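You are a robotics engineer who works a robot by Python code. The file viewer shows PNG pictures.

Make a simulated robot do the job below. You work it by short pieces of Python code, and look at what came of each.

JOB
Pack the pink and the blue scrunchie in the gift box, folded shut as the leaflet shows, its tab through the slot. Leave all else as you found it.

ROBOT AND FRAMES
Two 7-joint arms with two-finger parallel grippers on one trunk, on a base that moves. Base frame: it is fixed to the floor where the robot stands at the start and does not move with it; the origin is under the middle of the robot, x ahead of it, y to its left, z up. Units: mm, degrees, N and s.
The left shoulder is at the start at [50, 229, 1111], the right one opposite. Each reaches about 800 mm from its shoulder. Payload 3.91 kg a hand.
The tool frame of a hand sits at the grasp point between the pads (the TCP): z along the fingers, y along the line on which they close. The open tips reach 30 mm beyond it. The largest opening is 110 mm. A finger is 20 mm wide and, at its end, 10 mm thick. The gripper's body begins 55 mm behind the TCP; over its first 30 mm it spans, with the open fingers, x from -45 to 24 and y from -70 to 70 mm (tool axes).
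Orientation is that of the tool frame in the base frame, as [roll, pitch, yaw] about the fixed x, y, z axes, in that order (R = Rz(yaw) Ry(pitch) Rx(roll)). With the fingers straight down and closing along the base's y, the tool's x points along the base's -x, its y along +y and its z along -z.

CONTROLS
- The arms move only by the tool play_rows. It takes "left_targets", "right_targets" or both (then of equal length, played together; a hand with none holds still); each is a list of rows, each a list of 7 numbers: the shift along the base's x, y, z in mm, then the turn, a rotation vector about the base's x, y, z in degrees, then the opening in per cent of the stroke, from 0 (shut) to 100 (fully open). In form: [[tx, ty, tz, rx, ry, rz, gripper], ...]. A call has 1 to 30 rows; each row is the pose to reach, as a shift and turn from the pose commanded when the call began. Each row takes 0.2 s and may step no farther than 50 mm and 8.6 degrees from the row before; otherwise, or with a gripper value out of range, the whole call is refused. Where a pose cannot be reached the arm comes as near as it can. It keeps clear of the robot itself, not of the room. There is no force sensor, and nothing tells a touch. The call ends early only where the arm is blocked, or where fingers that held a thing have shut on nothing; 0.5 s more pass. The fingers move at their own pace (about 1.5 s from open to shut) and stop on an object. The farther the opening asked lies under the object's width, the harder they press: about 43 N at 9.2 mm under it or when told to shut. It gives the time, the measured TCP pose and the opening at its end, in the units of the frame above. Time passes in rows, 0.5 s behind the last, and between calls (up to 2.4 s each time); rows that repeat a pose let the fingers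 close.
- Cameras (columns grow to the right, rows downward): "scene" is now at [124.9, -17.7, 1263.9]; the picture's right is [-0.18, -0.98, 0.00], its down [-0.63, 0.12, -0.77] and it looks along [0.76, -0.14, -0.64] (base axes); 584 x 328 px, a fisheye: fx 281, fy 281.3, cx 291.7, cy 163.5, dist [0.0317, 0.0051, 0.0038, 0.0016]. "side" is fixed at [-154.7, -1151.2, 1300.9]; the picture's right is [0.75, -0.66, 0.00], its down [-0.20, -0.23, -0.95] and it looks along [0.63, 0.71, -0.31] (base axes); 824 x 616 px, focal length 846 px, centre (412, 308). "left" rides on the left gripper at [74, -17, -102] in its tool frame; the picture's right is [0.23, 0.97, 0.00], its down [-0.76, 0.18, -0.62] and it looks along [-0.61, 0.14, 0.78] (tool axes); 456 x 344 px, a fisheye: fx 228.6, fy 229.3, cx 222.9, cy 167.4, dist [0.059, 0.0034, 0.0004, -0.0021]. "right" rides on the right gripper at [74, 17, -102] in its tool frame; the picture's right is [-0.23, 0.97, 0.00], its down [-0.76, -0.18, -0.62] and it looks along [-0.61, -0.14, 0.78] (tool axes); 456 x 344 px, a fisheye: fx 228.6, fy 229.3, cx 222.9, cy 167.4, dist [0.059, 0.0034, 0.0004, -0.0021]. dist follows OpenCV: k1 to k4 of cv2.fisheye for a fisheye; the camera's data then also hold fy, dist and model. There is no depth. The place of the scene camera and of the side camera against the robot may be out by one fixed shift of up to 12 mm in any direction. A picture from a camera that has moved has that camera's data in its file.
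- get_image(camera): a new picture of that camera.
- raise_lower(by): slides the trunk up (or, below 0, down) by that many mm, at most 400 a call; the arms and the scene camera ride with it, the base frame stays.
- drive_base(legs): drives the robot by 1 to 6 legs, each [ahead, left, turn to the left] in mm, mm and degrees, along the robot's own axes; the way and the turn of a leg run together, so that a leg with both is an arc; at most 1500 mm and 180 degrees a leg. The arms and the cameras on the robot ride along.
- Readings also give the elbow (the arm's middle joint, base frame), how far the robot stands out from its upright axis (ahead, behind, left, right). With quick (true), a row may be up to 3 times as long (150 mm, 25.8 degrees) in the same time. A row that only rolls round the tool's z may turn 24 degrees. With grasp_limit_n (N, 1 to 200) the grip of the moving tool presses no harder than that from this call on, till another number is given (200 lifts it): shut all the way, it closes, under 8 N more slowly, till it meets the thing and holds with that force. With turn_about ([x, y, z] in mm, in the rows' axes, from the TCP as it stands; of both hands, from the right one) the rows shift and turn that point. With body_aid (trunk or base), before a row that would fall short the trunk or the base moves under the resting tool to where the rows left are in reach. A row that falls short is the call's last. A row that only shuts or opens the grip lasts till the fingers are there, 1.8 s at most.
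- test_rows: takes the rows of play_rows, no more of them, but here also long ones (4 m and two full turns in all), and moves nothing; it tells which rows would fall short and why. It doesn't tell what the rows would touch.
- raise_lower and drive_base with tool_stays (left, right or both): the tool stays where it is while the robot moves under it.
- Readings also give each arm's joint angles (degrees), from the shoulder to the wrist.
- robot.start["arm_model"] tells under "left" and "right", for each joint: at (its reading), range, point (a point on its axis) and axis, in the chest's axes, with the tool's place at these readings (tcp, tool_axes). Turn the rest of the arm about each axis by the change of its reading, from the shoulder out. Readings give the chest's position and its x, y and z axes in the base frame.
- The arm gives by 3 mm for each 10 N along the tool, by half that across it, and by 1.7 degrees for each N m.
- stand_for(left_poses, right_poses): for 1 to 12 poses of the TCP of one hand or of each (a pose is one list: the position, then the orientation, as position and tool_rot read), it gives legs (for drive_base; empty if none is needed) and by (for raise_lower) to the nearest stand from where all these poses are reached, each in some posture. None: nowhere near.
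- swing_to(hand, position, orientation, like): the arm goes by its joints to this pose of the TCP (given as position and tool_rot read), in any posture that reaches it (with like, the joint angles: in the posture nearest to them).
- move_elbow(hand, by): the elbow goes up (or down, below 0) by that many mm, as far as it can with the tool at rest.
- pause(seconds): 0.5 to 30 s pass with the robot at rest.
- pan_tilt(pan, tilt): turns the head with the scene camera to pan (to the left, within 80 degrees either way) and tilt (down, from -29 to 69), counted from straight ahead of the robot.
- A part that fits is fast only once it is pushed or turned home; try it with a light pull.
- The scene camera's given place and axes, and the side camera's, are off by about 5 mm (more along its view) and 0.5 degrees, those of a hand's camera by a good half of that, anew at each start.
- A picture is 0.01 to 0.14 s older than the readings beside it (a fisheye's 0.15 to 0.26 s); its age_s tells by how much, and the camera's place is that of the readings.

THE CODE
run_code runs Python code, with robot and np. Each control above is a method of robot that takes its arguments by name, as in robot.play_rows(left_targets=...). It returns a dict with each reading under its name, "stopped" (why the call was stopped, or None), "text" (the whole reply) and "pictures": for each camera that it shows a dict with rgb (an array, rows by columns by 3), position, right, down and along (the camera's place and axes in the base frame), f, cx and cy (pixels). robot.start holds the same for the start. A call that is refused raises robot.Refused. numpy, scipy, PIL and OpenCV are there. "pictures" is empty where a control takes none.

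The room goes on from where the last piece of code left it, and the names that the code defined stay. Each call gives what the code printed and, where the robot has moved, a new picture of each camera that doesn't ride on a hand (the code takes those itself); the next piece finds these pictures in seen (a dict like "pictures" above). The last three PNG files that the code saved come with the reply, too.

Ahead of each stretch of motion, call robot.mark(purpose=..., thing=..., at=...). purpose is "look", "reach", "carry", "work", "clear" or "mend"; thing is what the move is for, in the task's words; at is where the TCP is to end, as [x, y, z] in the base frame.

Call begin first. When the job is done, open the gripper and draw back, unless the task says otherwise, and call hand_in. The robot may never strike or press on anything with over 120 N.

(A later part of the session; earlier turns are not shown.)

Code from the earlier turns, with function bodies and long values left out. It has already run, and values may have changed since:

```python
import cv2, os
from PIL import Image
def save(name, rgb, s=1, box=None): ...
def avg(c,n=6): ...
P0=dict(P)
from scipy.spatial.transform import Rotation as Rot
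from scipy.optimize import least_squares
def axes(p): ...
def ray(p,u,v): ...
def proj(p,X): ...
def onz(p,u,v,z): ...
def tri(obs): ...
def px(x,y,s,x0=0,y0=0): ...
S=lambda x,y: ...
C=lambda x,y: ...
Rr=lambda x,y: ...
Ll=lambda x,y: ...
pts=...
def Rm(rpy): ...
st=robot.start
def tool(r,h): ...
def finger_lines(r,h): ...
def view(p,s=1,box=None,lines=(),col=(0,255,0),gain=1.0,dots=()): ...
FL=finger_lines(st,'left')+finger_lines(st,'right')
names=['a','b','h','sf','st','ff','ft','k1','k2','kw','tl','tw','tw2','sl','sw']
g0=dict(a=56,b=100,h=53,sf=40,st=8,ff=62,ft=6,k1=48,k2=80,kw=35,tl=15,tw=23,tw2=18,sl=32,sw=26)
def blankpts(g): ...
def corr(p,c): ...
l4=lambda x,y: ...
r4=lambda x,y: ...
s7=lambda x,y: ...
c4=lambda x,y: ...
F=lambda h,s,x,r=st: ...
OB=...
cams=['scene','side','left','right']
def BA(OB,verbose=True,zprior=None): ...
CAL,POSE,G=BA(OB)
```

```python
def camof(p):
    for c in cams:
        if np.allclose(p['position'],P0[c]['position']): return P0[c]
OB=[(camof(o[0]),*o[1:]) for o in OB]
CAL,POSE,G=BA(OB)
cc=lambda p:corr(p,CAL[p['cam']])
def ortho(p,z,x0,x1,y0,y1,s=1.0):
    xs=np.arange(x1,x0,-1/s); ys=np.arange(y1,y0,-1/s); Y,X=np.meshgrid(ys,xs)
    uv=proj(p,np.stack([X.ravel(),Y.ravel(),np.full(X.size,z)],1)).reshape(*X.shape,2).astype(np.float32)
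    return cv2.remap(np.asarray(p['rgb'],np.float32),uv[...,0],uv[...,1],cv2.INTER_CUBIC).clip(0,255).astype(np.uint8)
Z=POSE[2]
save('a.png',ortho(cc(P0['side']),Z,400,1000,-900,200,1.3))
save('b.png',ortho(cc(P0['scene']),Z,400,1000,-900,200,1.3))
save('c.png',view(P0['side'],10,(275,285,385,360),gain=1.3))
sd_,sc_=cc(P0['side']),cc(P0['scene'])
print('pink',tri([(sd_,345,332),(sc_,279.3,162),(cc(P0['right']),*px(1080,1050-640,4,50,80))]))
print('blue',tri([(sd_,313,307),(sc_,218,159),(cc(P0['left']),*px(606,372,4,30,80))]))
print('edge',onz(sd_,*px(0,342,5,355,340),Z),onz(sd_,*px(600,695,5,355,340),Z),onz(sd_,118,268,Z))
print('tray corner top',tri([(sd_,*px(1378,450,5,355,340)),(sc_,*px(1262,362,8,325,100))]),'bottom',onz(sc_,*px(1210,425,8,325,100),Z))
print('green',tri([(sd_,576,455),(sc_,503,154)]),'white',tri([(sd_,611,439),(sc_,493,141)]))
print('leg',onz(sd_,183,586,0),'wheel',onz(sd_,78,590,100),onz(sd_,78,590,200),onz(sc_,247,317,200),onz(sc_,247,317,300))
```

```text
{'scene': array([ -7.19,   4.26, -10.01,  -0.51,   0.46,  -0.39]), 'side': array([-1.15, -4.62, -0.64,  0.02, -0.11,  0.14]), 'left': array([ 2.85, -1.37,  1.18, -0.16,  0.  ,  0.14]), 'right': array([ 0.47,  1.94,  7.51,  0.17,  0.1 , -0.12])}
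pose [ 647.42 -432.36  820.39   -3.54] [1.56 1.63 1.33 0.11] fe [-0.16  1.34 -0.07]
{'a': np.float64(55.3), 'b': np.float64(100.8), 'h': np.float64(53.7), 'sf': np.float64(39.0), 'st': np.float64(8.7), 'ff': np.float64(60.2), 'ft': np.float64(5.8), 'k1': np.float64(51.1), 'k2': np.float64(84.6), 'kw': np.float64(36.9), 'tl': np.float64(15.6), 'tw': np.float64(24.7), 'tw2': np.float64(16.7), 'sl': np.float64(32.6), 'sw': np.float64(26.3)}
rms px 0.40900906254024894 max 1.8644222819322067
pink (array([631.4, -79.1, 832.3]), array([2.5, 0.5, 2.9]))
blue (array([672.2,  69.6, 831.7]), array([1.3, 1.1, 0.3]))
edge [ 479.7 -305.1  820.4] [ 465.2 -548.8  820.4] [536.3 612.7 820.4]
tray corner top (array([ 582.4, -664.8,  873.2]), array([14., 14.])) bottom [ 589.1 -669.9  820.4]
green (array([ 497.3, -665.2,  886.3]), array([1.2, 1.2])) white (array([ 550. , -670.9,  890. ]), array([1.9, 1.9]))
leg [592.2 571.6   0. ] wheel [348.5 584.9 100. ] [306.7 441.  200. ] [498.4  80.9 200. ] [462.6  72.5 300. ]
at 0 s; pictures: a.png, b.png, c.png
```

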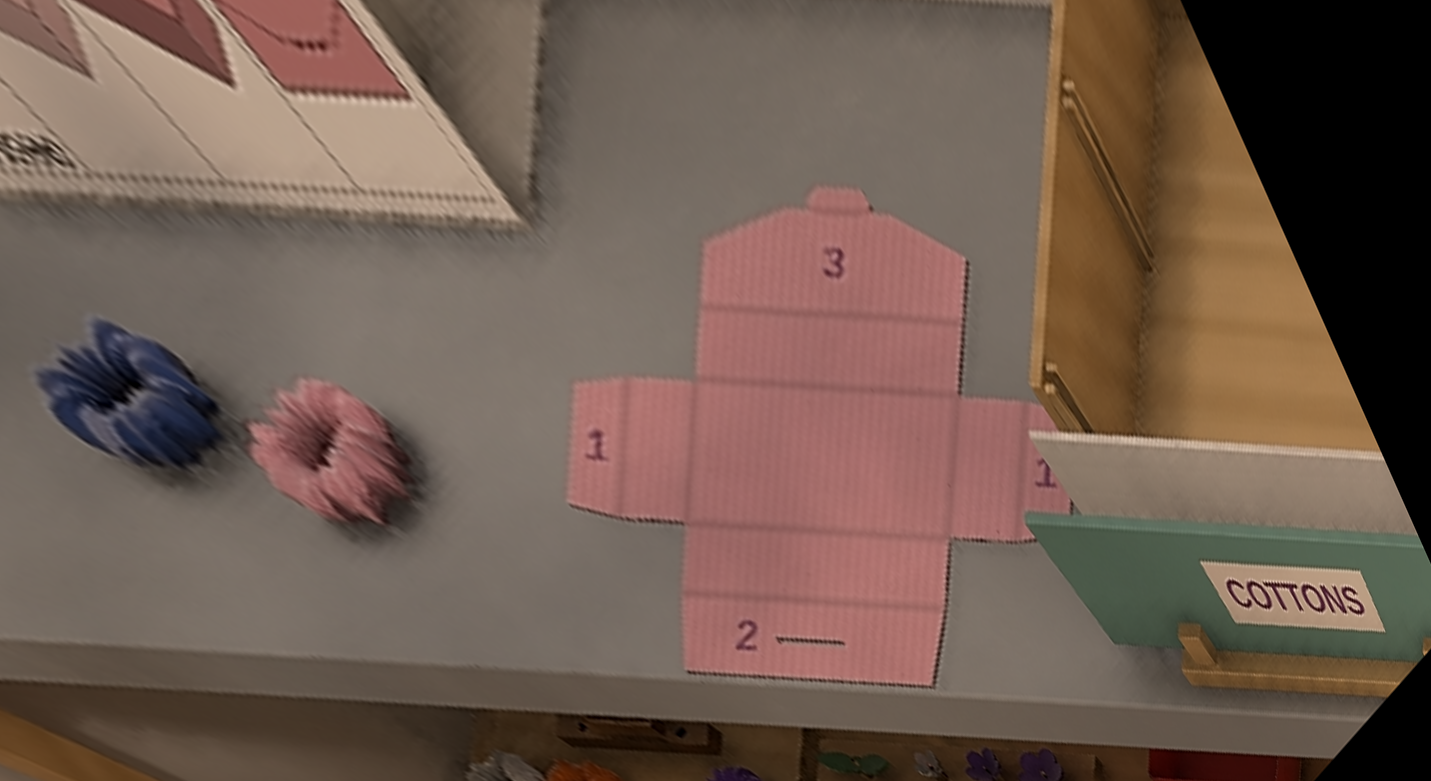

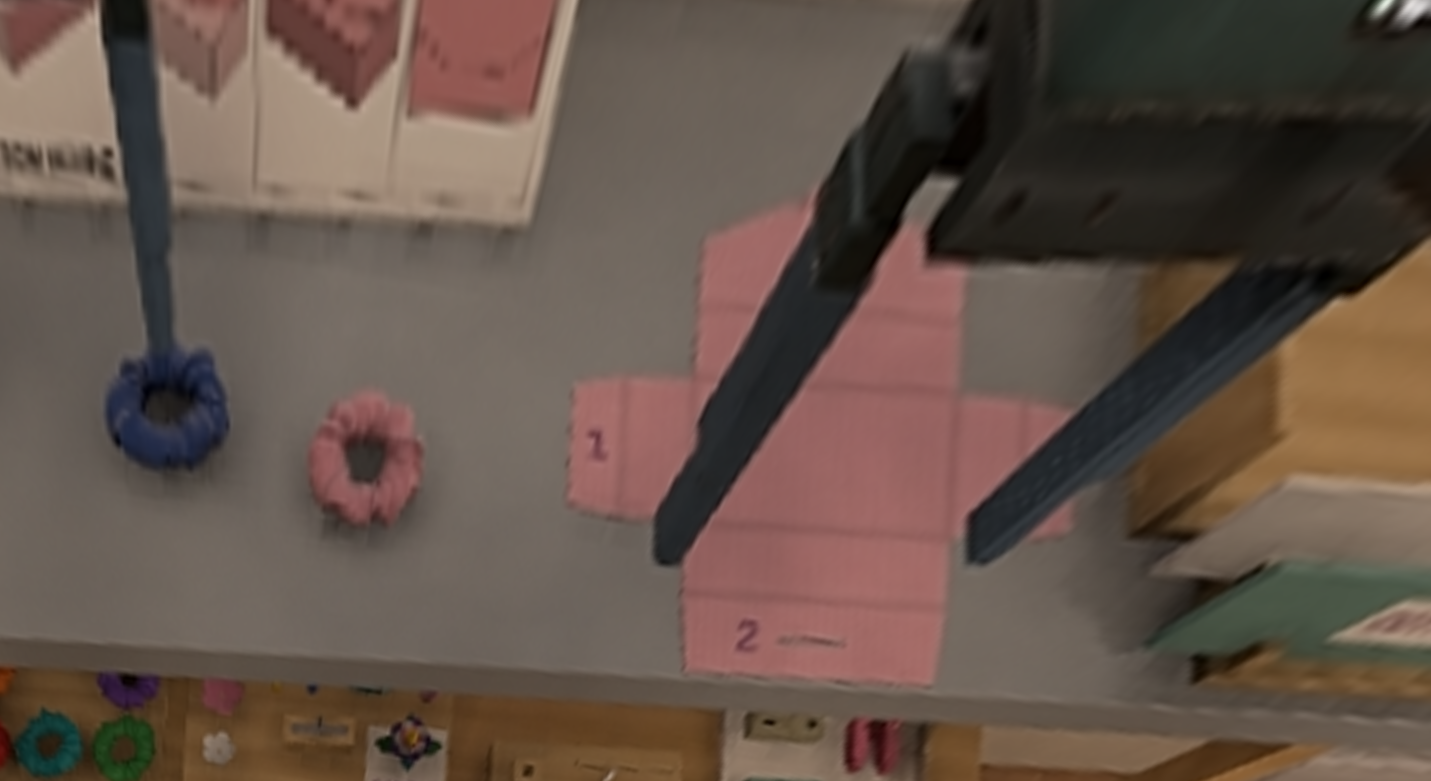

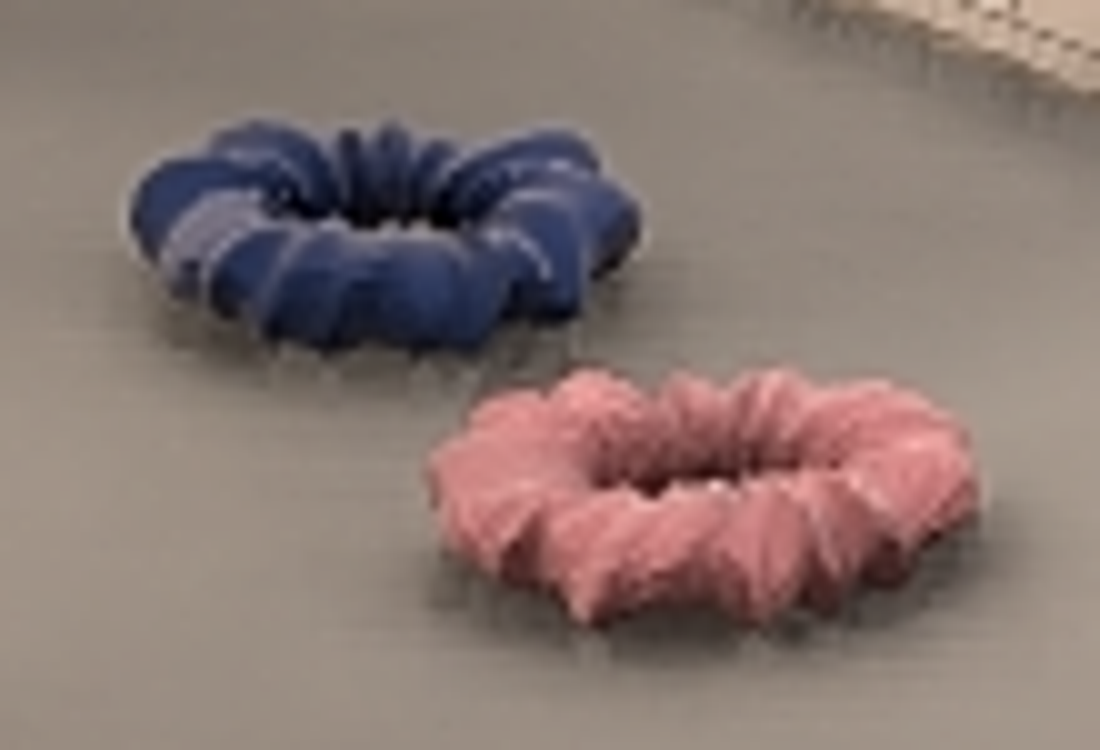

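```python
rc=cc(P0['right']); lc=cc(P0['left'])
for u in (60,140,223,290,360): print(u,[onz(rc,u,0,z) for z in (0,250,500)])
# shelf fronts
print('low shelf corner',tri([(sd_,183,540),(sc_,135,309),(rc,*px(975,150,2.5))]))
print('mid shelf corner',tri([(sd_,171,421),(sc_,104,265),(rc,*px(1080,212,2.5))]))
print('legs',onz(rc,*px(945,125,2.5),0),onz(rc,*px(255,226,2.5),0))
print(robot.stand_for(left_poses=[[672,70,852,180,0,180],[655,-280,850,180,0,176.5]],right_poses=[[640,-590,850,180,0,176.5],[770,-440,850,180,0,266.5]]))
print(robot.stand_for(right_poses=[[850,-445,850,180,0,266.5]],left_poses=[[690,-430,850,180,0,176.5]]))
save('a.png',view(P0['side'],4,(0,380,320,616),gain=2))
save('b.png',view(P0['side'],20,(575,355,635,390),gain=1.3))
```

```text
60 [array([ -52.2, -982. ,    0. ]), array([  19.6, -816.2,  250. ]), array([  91.4, -650.4,  500. ])]
140 [array([ 128.6, -571.9,    0. ]), array([ 161.8, -493.8,  250. ]), array([ 195. , -415.6,  500. ])]
223 [array([ 240.9, -198.4,    0. ]), array([ 250.1, -200.1,  250. ]), array([ 259.2, -201.9,  500. ])]
290 [array([294. , 108.4,   0. ]), array([291.8,  41.1, 250. ]), array([289.6, -26.2, 500. ])]
360 [array([318.2, 474.1,   0. ]), array([310.8, 328.6, 250. ]), array([303.4, 183.2, 500. ])]
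low shelf corner (array([608.1, 588.3, 112.1]), array([4.7, 7.6, 5.2]))
mid shelf corner (array([613.3, 561.9, 453.8]), array([13.2, 11.5,  4.4]))
legs [583.3 580.2   0. ] [ 493.8 -959.9    0. ]
{'stopped': None, 'text': 'legs: [[225.0, -225.0, 0.0]]\nby: 0.0', 'legs': [[225.0, -225.0, 0.0]], 'by': 0.0, 'pictures': {}}
{'stopped': None, 'text': 'legs: [[225.0, -450.0, 0.0], [0.0, 0.0, 15.0]]\nby: -100.0', 'legs': [[225.0, -450.0, 0.0], [0.0, 0.0, 15.0]], 'by': -100.0, 'pictures': {}}
at 0 s; pictures: scene, side, a.png, b.png
```

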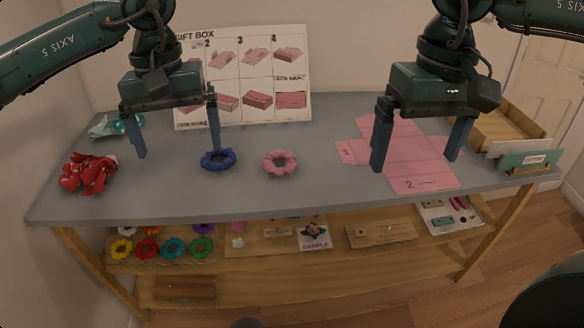

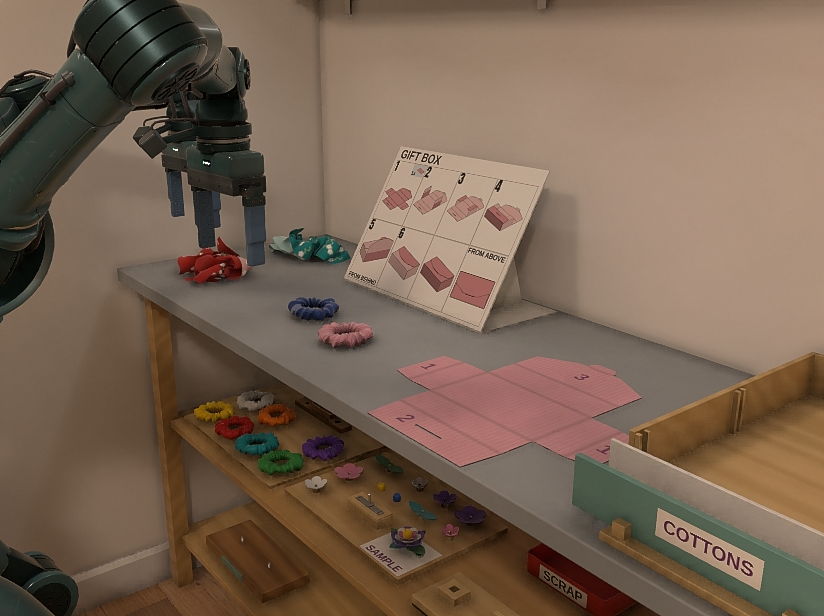

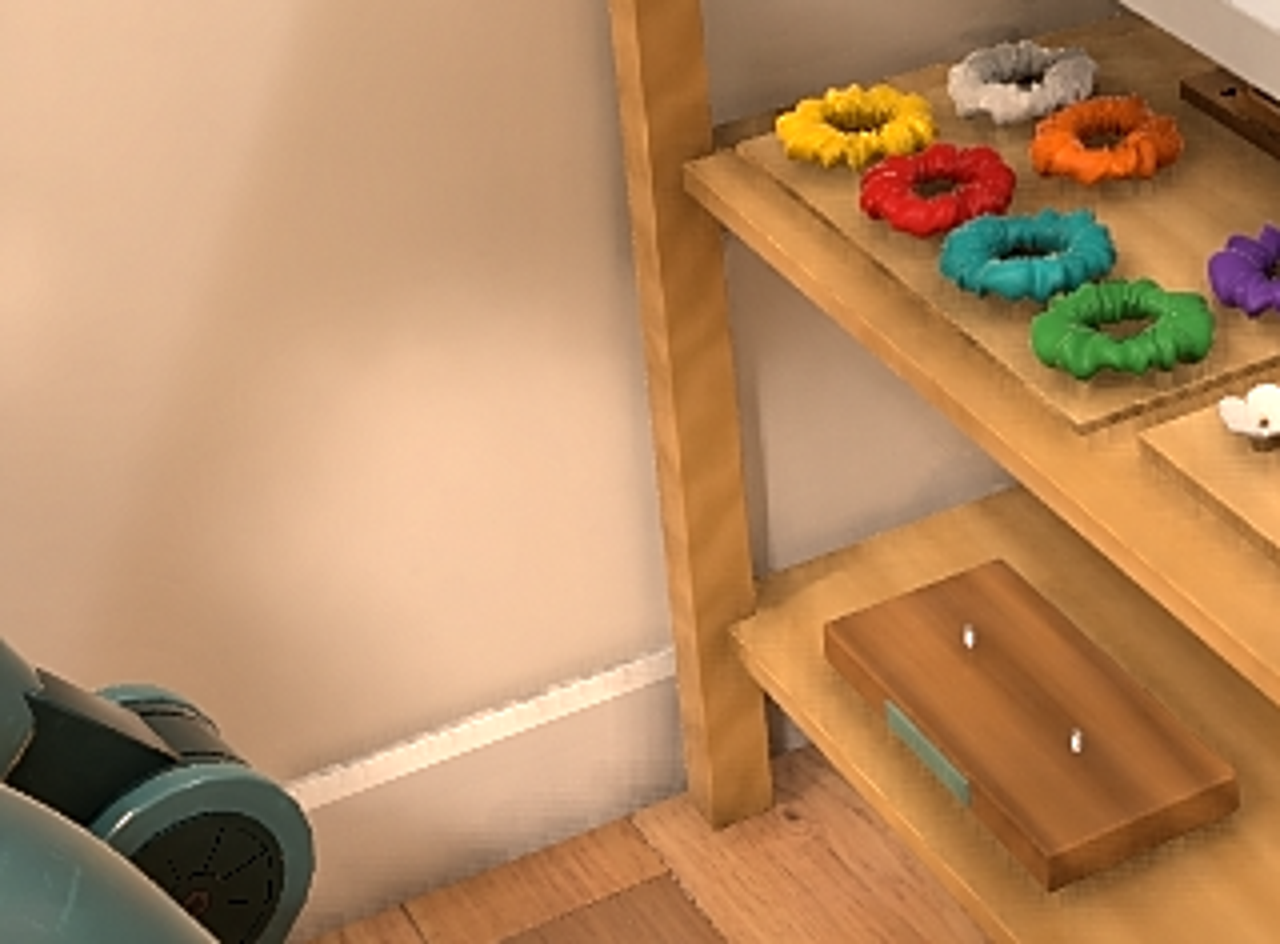

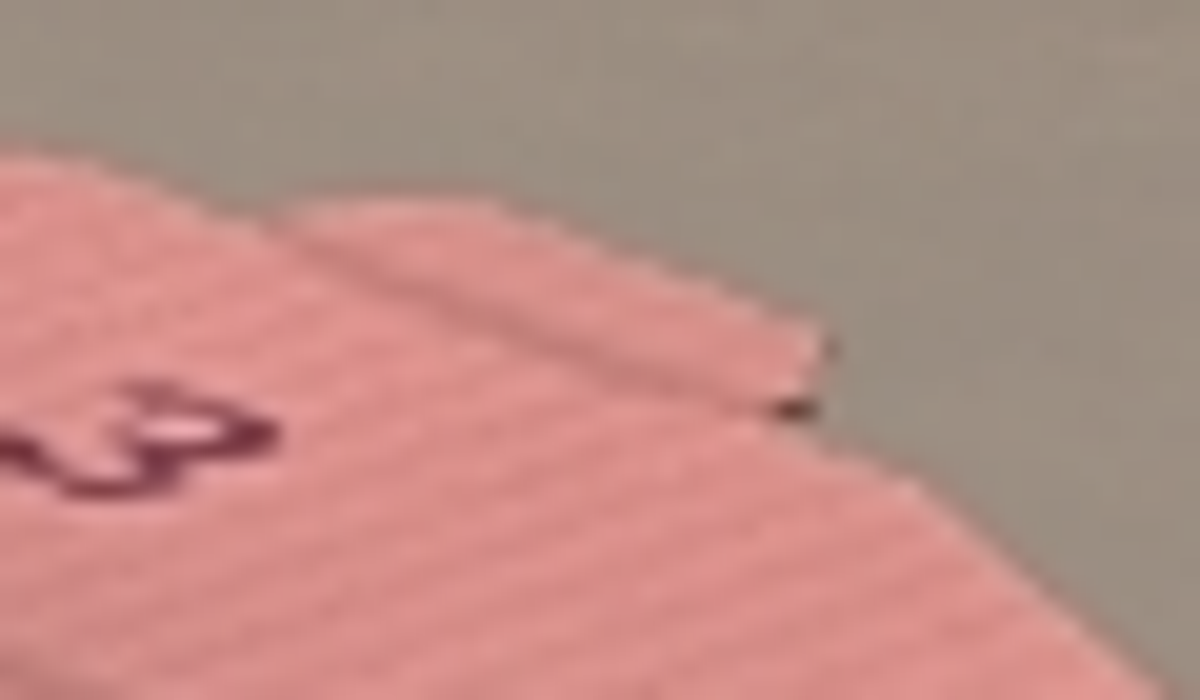

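```python
robot.mark(purpose='reach',thing='gift box and scrunchies',at=[663,-334,1046])
r=robot.drive_base(legs=[[200,-398,-3.5]])
print(r['text'])
robot.mark(purpose='look',thing='gift box',at=list(map(float,r['left_position'])))
r=robot.pan_tilt(pan=0,tilt=47)
print(r['text'])
def avg(c,n=4):
    ps=[robot.get_image(camera=c)['pictures'][c] for i in range(n)]
    p=dict(ps[-1]); p['rgb']=np.mean([q['rgb'].astype(float) for q in ps[1:]],0); p['cam']=c
    return p
P1={c:avg(c) for c in cams}; r1=r
def W(u,v,z=0,pose=None):
    pose=POSE if pose is None else pose
    return pose[:3]+Rm([0,0,pose[3]])@np.array([u,v,z],float)
def Loc(X,pose=None):
    pose=POSE if pose is None else pose
    return Rm([0,0,pose[3]]).T@(np.array(X,float)-pose[:3])
def outline():
    bp=blankpts(G); o='F2L F1L B_nL L1n L2n L2f L1f B_fL K1L K2L K3L T0L T1L T1R T0R K3R K2R K1R B_fR R1f R2f R2n R1n B_nR F1R F2R F2L'.split()
    return [[W(*bp[k]) for k in o],[W(*bp['SL']),W(*bp['SR'])]]
FL=finger_lines(r,'left')+finger_lines(r,'right')
save('a.png',view(cc(P1['scene']),2.5,None,outline()+FL,gain=1.3))
save('b.png',view(cc(P1['left']),4,(30,40,400,240),outline()))
save('c.png',view(cc(P1['right']),4,(50,40,420,240),outline()))
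print(robot.get_image(camera='left')['text'])
```

```text
clock: 4.1
left_position: [662.3, -332.2, 1046.7]
left_tool_rot: [180.0, 0.1, 176.6]
left_width: 110.0
left_joint angles: [107.0, 27.9, -90.4, 90.5, -74.8, 97.3, -116.4]
left_elbow: [527.5, -66.4, 1193.2]
right_position: [523.6, -645.9, 1074.2]
right_tool_rot: [179.9, 0.0, 176.4]
right_width: 110.2
right_joint angles: [-25.5, 132.3, 44.2, 120.5, -52.3, 80.0, -127.7]
right_elbow: [318.0, -859.6, 1299.7]
trunk travel left (down, up): [-331.0, 172.0]
robot x, y, heading: [181.4, -402.1, -3.6]
stands out: [516.0, 295.0, 416.0, 521.0]
chest position: [186.5, -402.5, 1111.1]
chest axes: [[0.9982, -0.0604, 0.0], [0.0604, 0.9982, -0.0004], [0.0, 0.0004, 1.0]]
head pan, tilt: [-10.5, 39.7]
clock: 5.2
left_position: [662.4, -332.7, 1046.7]
left_tool_rot: [180.0, 0.1, 176.6]
left_width: 110.0
left_joint angles: [107.0, 27.9, -90.4, 90.5, -74.8, 97.3, -116.4]
left_elbow: [530.0, -69.6, 1194.2]
right_position: [523.6, -647.2, 1072.3]
right_tool_rot: [179.9, 0.0, 176.4]
right_width: 110.2
right_joint angles: [-25.5, 132.3, 44.2, 120.5, -52.3, 80.0, -127.7]
right_elbow: [318.0, -859.6, 1299.7]
trunk travel left (down, up): [-331.0, 172.0]
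robot x, y, heading: [181.5, -402.3, -3.6]
stands out: [516.0, 295.0, 416.0, 521.0]
chest position: [186.4, -402.5, 1110.8]
chest axes: [[0.9982, -0.0605, 0.0], [0.0605, 0.9982, 0.0], [0.0, 0.0, 1.0]]
head pan, tilt: [0.0, 47.0]
taken
at 5 s; pictures: scene, side, a.png, b.png, c.png
```

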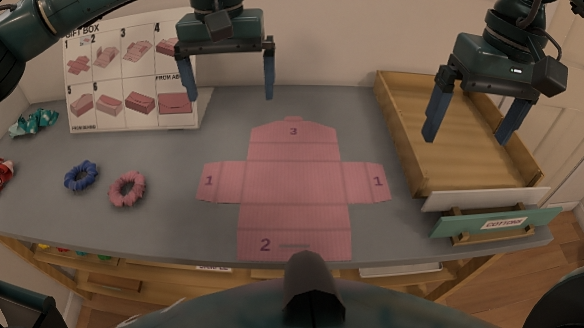

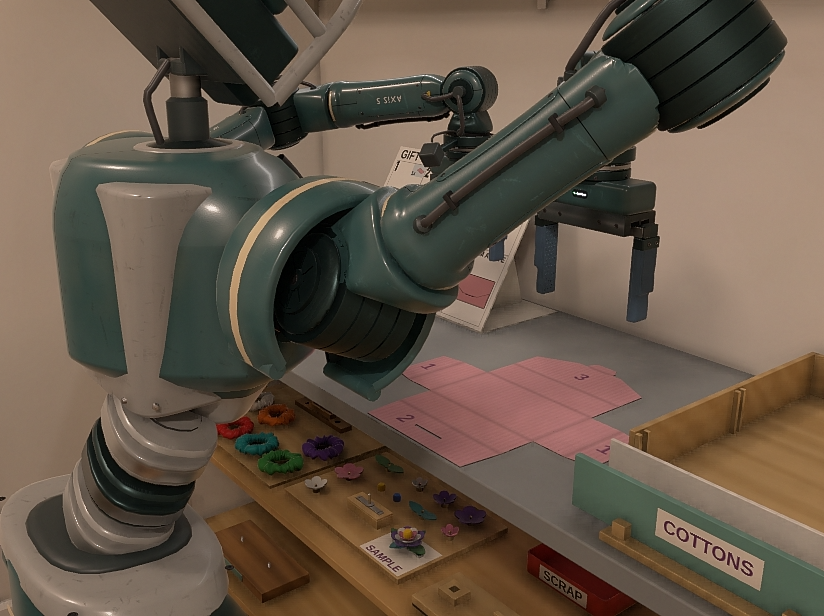

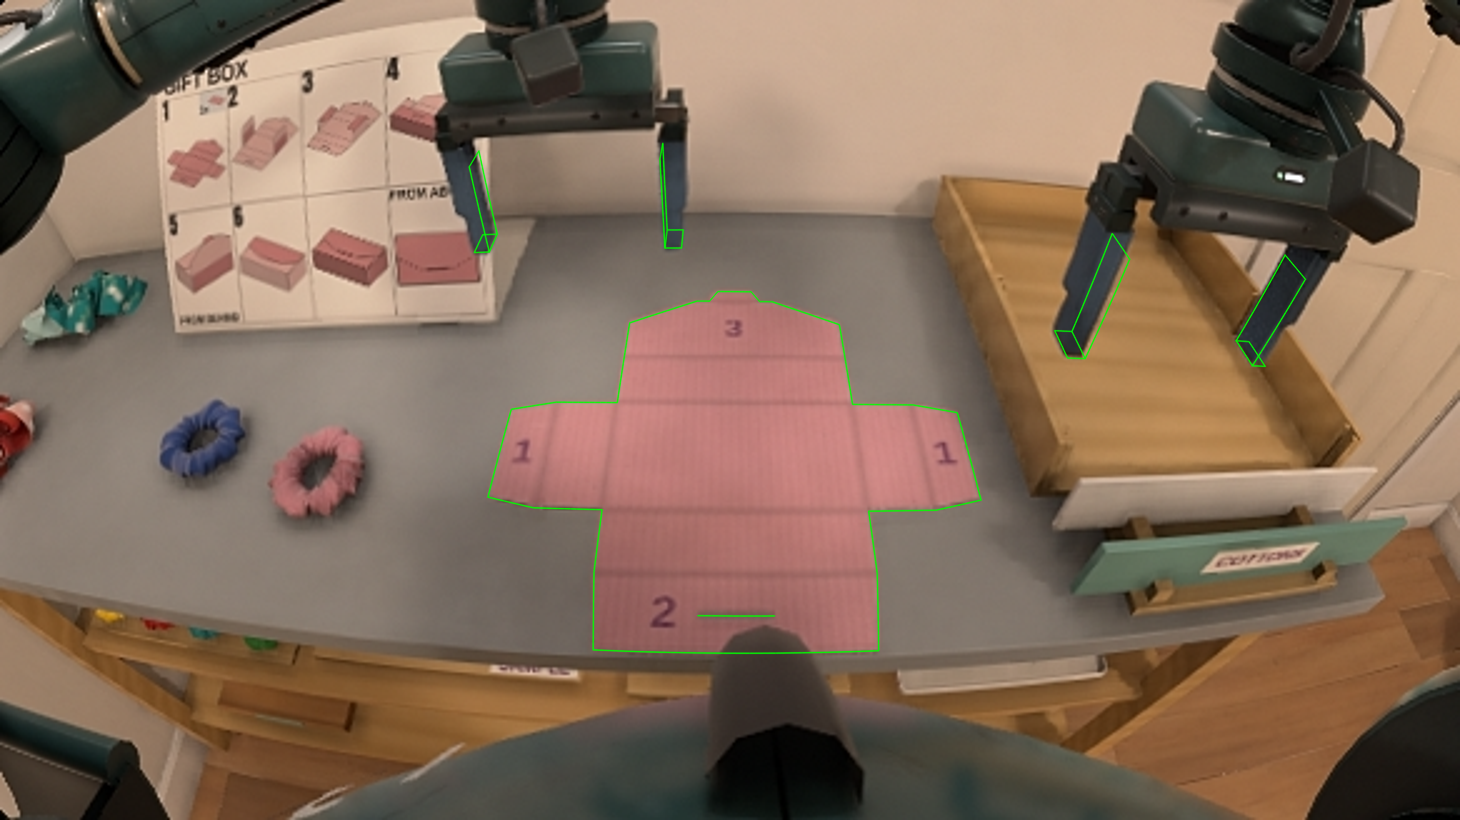

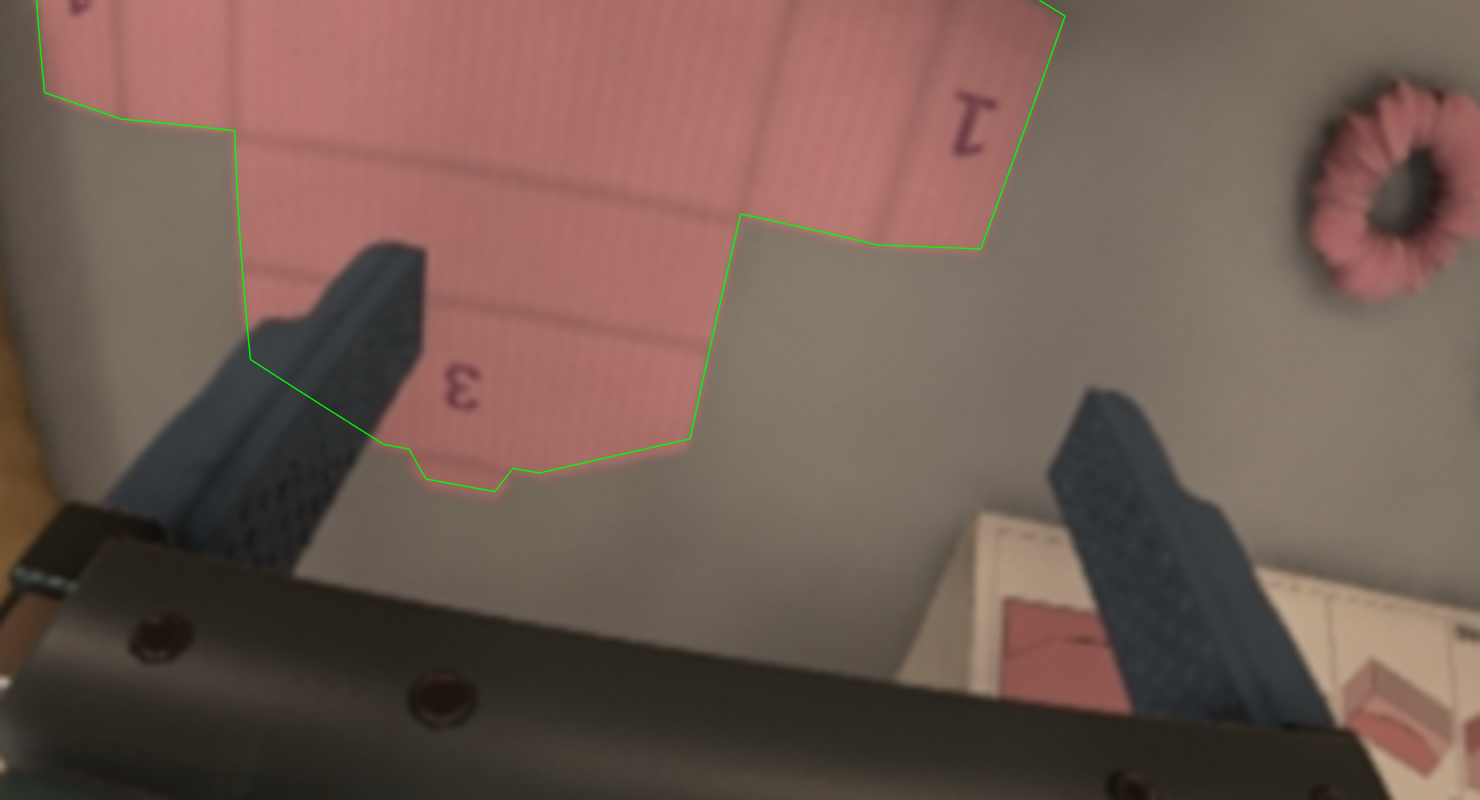

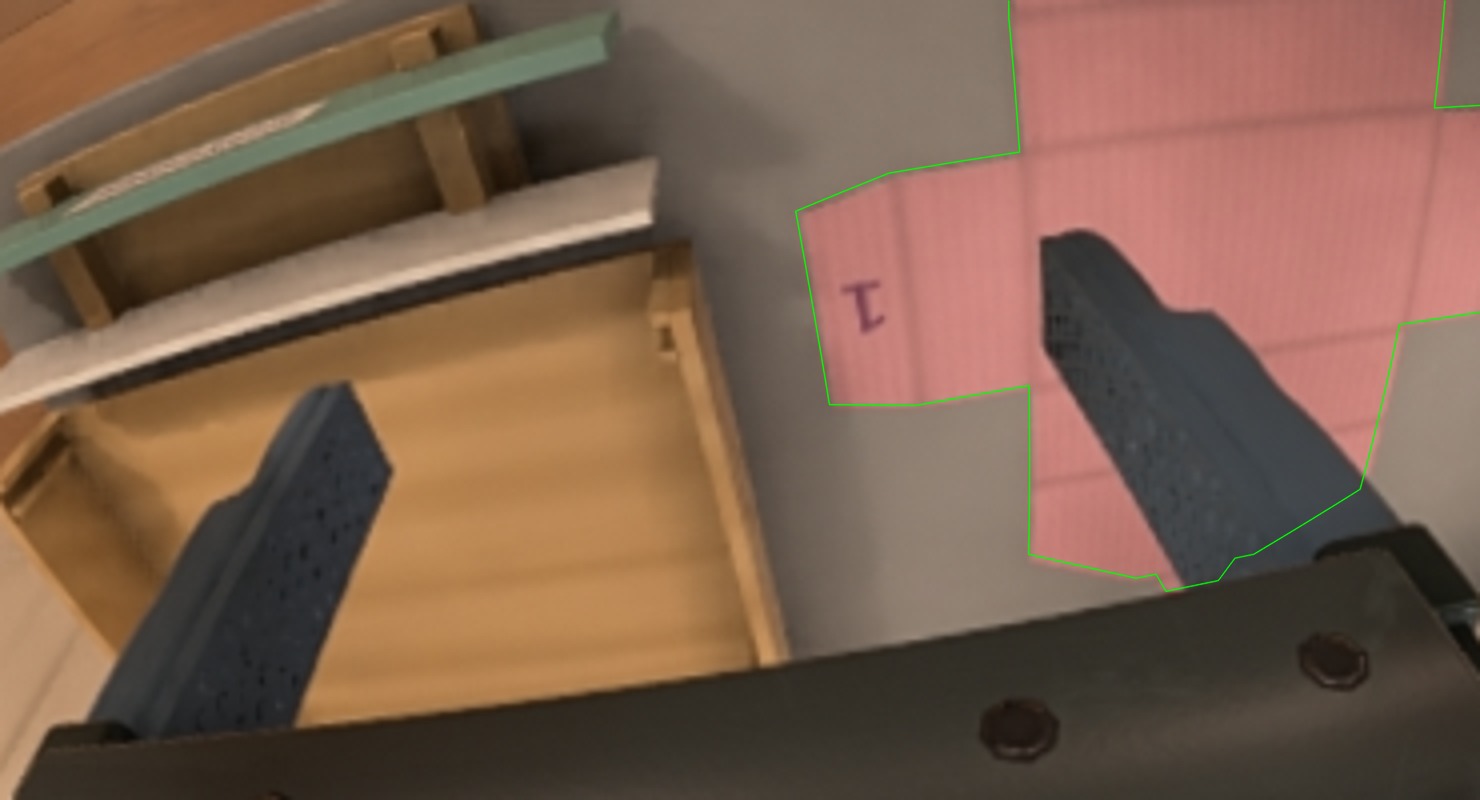

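```python
from scipy.ndimage import map_coordinates as mc
g0=dict(a=55.3,b=100.8,h=53,hf=53.7,hk=55,sf=39,st=8.7,ff=60,ft=5.8,k1=50,k2=84,kw=37,tl=15.6,tw=24.7,tw2=17,sl=32.6,sw=26.3,ea=0,eb=0,kc=83); names=list(g0)
def blankpts(g):
    a,b,h,hf,hk=g['a'],g['b'],g['h'],g['hf'],g['hk']; d={}; A=a+g['ea']; B=b+g['eb']
    for n,s in (('L',1),('R',-1)):
        d['B_n'+n]=(-A,s*B); d['B_f'+n]=(A,s*B); d['C_n'+n]=(-a,s*b); d['C_f'+n]=(a,s*b)
        d['F1'+n]=(-a-hf,s*B); d['F2'+n]=(-a-hf-g['ff'],s*(b-g['ft']))
        d['K1'+n]=(a+hk,s*B); d['K2'+n]=(a+hk+g['k1'],s*B); d['K3'+n]=(a+hk+g['k2'],s*g['kw'])
        d['T0'+n]=(a+hk+g['k2'],s*g['tw']); d['T1'+n]=(a+hk+g['k2']+g['tl'],s*g['tw2']); d['TC'+n]=(a+hk+g['kc'],s*20)
        d['S'+n]=(-a-hf-g['sl'],s*g['sw'])
        d[n+'1n']=(-A,s*(b+h)); d[n+'1f']=(A,s*(b+h)); d[n+'2n']=(-a+g['st'],s*(b+h+g['sf'])); d[n+'2f']=(a-g['st'],s*(b+h+g['sf']))
    return d
G={**g0,**{k:G[k] for k in ('a','b','sw','sl')}}
OO='F2L F1L B_nL L1n L2n L2f L1f B_fL K1L K2L K3L T0L T1L T1R T0R K3R K2R K1R B_fR R1f R2f R2n R1n B_nR F1R F2R F2L'.split()
EDG=[(OO[i],OO[i+1],'e') for i in range(len(OO)-1)]+[(a,b,'c') for a,b in [('C_nL','C_nR'),('C_fL','C_fR'),('C_nL','C_fL'),('C_nR','C_fR'),('F1L','F1R'),('K1L','K1R'),('L1n','L1f'),('R1n','R1f'),('SL','SR'),('TCL','TCR')]]
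def samp(p,uv): return np.stack([mc(p['rgb'][...,k].astype(float),[uv[:,1],uv[:,0]],order=1,cval=np.nan) for k in range(3)],1)
def edgeobs(p,only=None):
    q=cc(p); bp=blankpts(G); out=[]
    for a,b,kind in EDG:
        if only and not only(a,b): continue
        A=W(*bp[a]);B=W(*bp[b]); L=np.linalg.norm(B-A)
        if L<25: continue
        for t in np.linspace(7/L,1-7/L,max(2,int(L/14))):
            X=A+t*(B-A); u0,u1=proj(q,[X,X+(B-A)/L]); d=(u1-u0); sc=np.linalg.norm(d); d/=sc; n=np.array([-d[1],d[0]])
            w=max(4.5,4.5*sc); ss=np.linspace(-w,w,73)
            pr=np.mean([samp(p,u0+k*d+ss[:,None]*n) for k in np.linspace(-4*sc,4*sc,9)],0)
            if np.isnan(pr).any(): continue
            ch=pr[:,0]/np.maximum(pr[:,1],1)
            if (pr[:,0]<pr[:,2]*1.03).any() or pr[:,0].min()<70: continue
            if kind=='e':
                c0,c1=ch[:6].mean(),ch[-6:].mean()
                if not(max(c0,c1)>1.35 and min(c0,c1)<1.2): continue
                y=pr[:,0]-min(c0,c1)*pr[:,1]; y=(y-y[:6].mean())/(y[-6:].mean()-y[:6].mean())
                i=np.argmax(y>0.5); s=ss[i-1]+(0.5-y[i-1])/(y[i]-y[i-1])*(ss[1]-ss[0])
            else:
                if min(ch[0],ch[-1])<1.35 or (ch.min()<1.35 and a!='SL'): continue
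                y=np.linspace(pr[:6,0].mean(),pr[-6:,0].mean(),73)-pr[:,0]
                if y.max()<4: continue
                ww=np.clip(y-0.5*y.max(),0,None); s=(ww*ss).sum()/ww.sum()
            if abs(s)<0.7*w: out.append((a,b,t,u0+s*n,n))
    return out
def BA2(EO,FO,zprior=None):
    def unpack(x):
        cal={c:x[6*i:6*i+6] for i,c in enumerate(cams)}; pose=x[24:28]; fe=x[28:31]
        g={n:g0[n]+x[31+i] for i,n in enumerate(names)}; pn=x[31+len(names):].reshape(-1,6)
        return cal,pose,fe,g,pn
    def res(x):
        cal,pose,fe,g,pn=unpack(x); bp=blankpts(g); Rz=Rm([0,0,pose[3]]); out=[]
        cp=[corr(q,cal[q['cam']]+pn[i]) for i,(q,e) in enumerate(EO)]
        for i,(p,e) in enumerate(EO):
            if not e: continue
            Xl=np.array([[*(np.array(bp[a])*(1-t)+np.array(bp[b])*t),0] for a,b,t,_,_ in e])
            uv=proj(cp[i],pose[:3]+Xl@Rz.T); out+=list(((uv-np.array([o[3] for o in e]))*np.array([o[4] for o in e])).sum(1)/0.35)
        for p,u,v,n in FO:
            i=[j for j,(q,e) in enumerate(EO) if q is p][0]
            if isinstance(n,str): out+=list((proj(cp[i],pose[:3]+Rz@np.array([*bp[n],0]))[0]-[u,v])/1.0); continue
            t,R,w=tool(n[1],n[2]); X=t+R@np.array([n[4]*(10+fe[0]),n[3]*(w/2+fe[1]),30+fe[2]])
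            q=cp[i]
            if p['cam']==n[2]: q=corr(handcam(p,t,R),cal[p['cam']])
            out+=list((proj(q,X)[0]-[u,v])/(0.4 if p['cam']==n[2] else 0.9))
        for c in cams: out+=list(cal[c]/(np.array([7,7,9,.5,.5,.5]) if c in('scene','side') else np.array([2.5,2.5,5,.3,.3,.3])))
        out+=list(fe/[0.5,1.0,0.5])+list(x[31:31+len(names)]/10)+list((pn/[.5,.5,.5,.06,.06,.06]).ravel())
        if zprior: out.append((pose[2]-zprior[0])/zprior[1])
        return np.array(out)
    x0=np.zeros(31+len(names)+6*len(EO)); x0[24:28]=POSE; x0[:24]=np.concatenate([CAL[c] for c in cams])
    s=least_squares(res,x0,loss='soft_l1',f_scale=2); cal,pose,fe,g,pn=unpack(s.x)
    sd=np.sqrt(np.diag(np.linalg.inv(s.jac.T@s.jac)))
    with np.printoptions(precision=2):
        print(cal);print('pose',pose,sd[24:28],'fe',fe);print({k:round(float(v),1) for k,v in g.items()});print('rms',np.sqrt(np.mean(s.fun**2)),len(s.fun)); print(pn)
    return cal,pose,g
# nominal mount of the hand cameras
for h in ('left','right'):
    for pp,rr in ((P0,st),(P1,r1)):
        t,R,w=tool(rr,h)
        with np.printoptions(precision=4): print(h,R.T@(pp[h]['position']-t),(R.T@axes(pp[h])).T.ravel())
MOUNT={}
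for h,s in (('left',1),('right',-1)):
    al=np.array([-0.6075,0.142*s,0.7815]); al/=np.linalg.norm(al); ri=np.array([al[1],-al[0],0]); ri/=np.linalg.norm(ri)
    MOUNT[h]=(np.array([74,-17.3*s,-102.2]),np.array([ri,np.cross(al,ri),al]).T)
def handcam(p,t,R):
    q=dict(p); m,A=MOUNT[p['cam']]; q['position']=t+R@m; q['right'],q['down'],q['along']=(R@A).T; return q
EO=[(p,edgeobs(p)) for p in [P0[c] for c in cams]+[P1[c] for c in ('scene','left','right')]]
print([len(e) for p,e in EO])
c25=lambda x,y:(P1['scene'],*px(x,y,2.5))
FO=list(OB)
CAL,POSE,G=BA2(EO,FO)
Z=POSE[2]
save('a.png',ortho(cc(P1['scene']),Z+12,560,760,-160,140,4))
save('b.png',ortho(cc(P1['left']),Z+12,560,760,-160,140,4))
save('c.png',np.vstack([ortho(cc(P1['left']),Z,800,880,-510,-380,8),ortho(cc(P1['right']),Z,470,540,-490,-360,8)]))
```

```text
left [  72.3692  -17.9075 -103.7689] [ 0.2301  0.9732 -0.0005 -0.761   0.1796 -0.6234 -0.6066  0.1438  0.7819]
left [  73.4693  -18.2    -103.7284] [ 0.2287  0.9735  0.0005 -0.7613  0.1792 -0.6232 -0.6068  0.1421  0.7821]
right [  74.9      17.1218 -102.13  ] [-0.2261  0.9741  0.0002 -0.7612 -0.1766 -0.6241 -0.6078 -0.1413  0.7814]
right [  73.8695   18.0762 -102.6686] [-0.2235  0.9747  0.0024 -0.7616 -0.1731 -0.6245 -0.6083 -0.1414  0.781 ]
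[109, 144, 36, 54, 158, 108, 128]
{'scene': array([ -5.54,   5.18, -10.07,  -0.31,   0.34,  -0.27]), 'side': array([-6.06, -5.06, -3.6 ,  0.02,  0.18, -0.05]), 'left': array([2.37, 0.75, 2.81, 0.05, 0.01, 0.1 ]), 'right': array([ 0.39,  0.36,  9.28, -0.09,  0.05, -0.14])}
pose [ 649.68 -432.45  820.28   -3.52] [0.68 0.39 0.87 0.06] fe [-0.33  0.63 -0.01]
{'a': 56.1, 'b': 100.9, 'h': 52.5, 'hf': 54.4, 'hk': 56.4, 'sf': 39.9, 'st': 9.4, 'ff': 60.2, 'ft': 5.6, 'k1': 50.5, 'k2': 82.6, 'kw': 36.3, 'tl': 16.5, 'tw': 24.8, 'tw2': 16.7, 'sl': 31.6, 'sw': 26.2, 'ea': -1.3, 'eb': 0.4, 'kc': 81.4}
rms 0.42952983852013643 968
[[-0.03  0.1   0.22 -0.01  0.   -0.01]
 [-0.03 -0.02 -0.01  0.    0.   -0.  ]
 [ 0.08  0.11 -0.04 -0.03 -0.01 -0.02]
 [ 0.28  0.05 -0.07 -0.01  0.04 -0.  ]
 [ 0.   -0.07 -0.25  0.    0.    0.  ]
 [ 0.33 -0.41 -0.14  0.05  0.03 -0.  ]
 [-0.15  0.25  0.31 -0.   -0.04  0.  ]]
at 5 s; pictures: a.png, b.png, c.png
```

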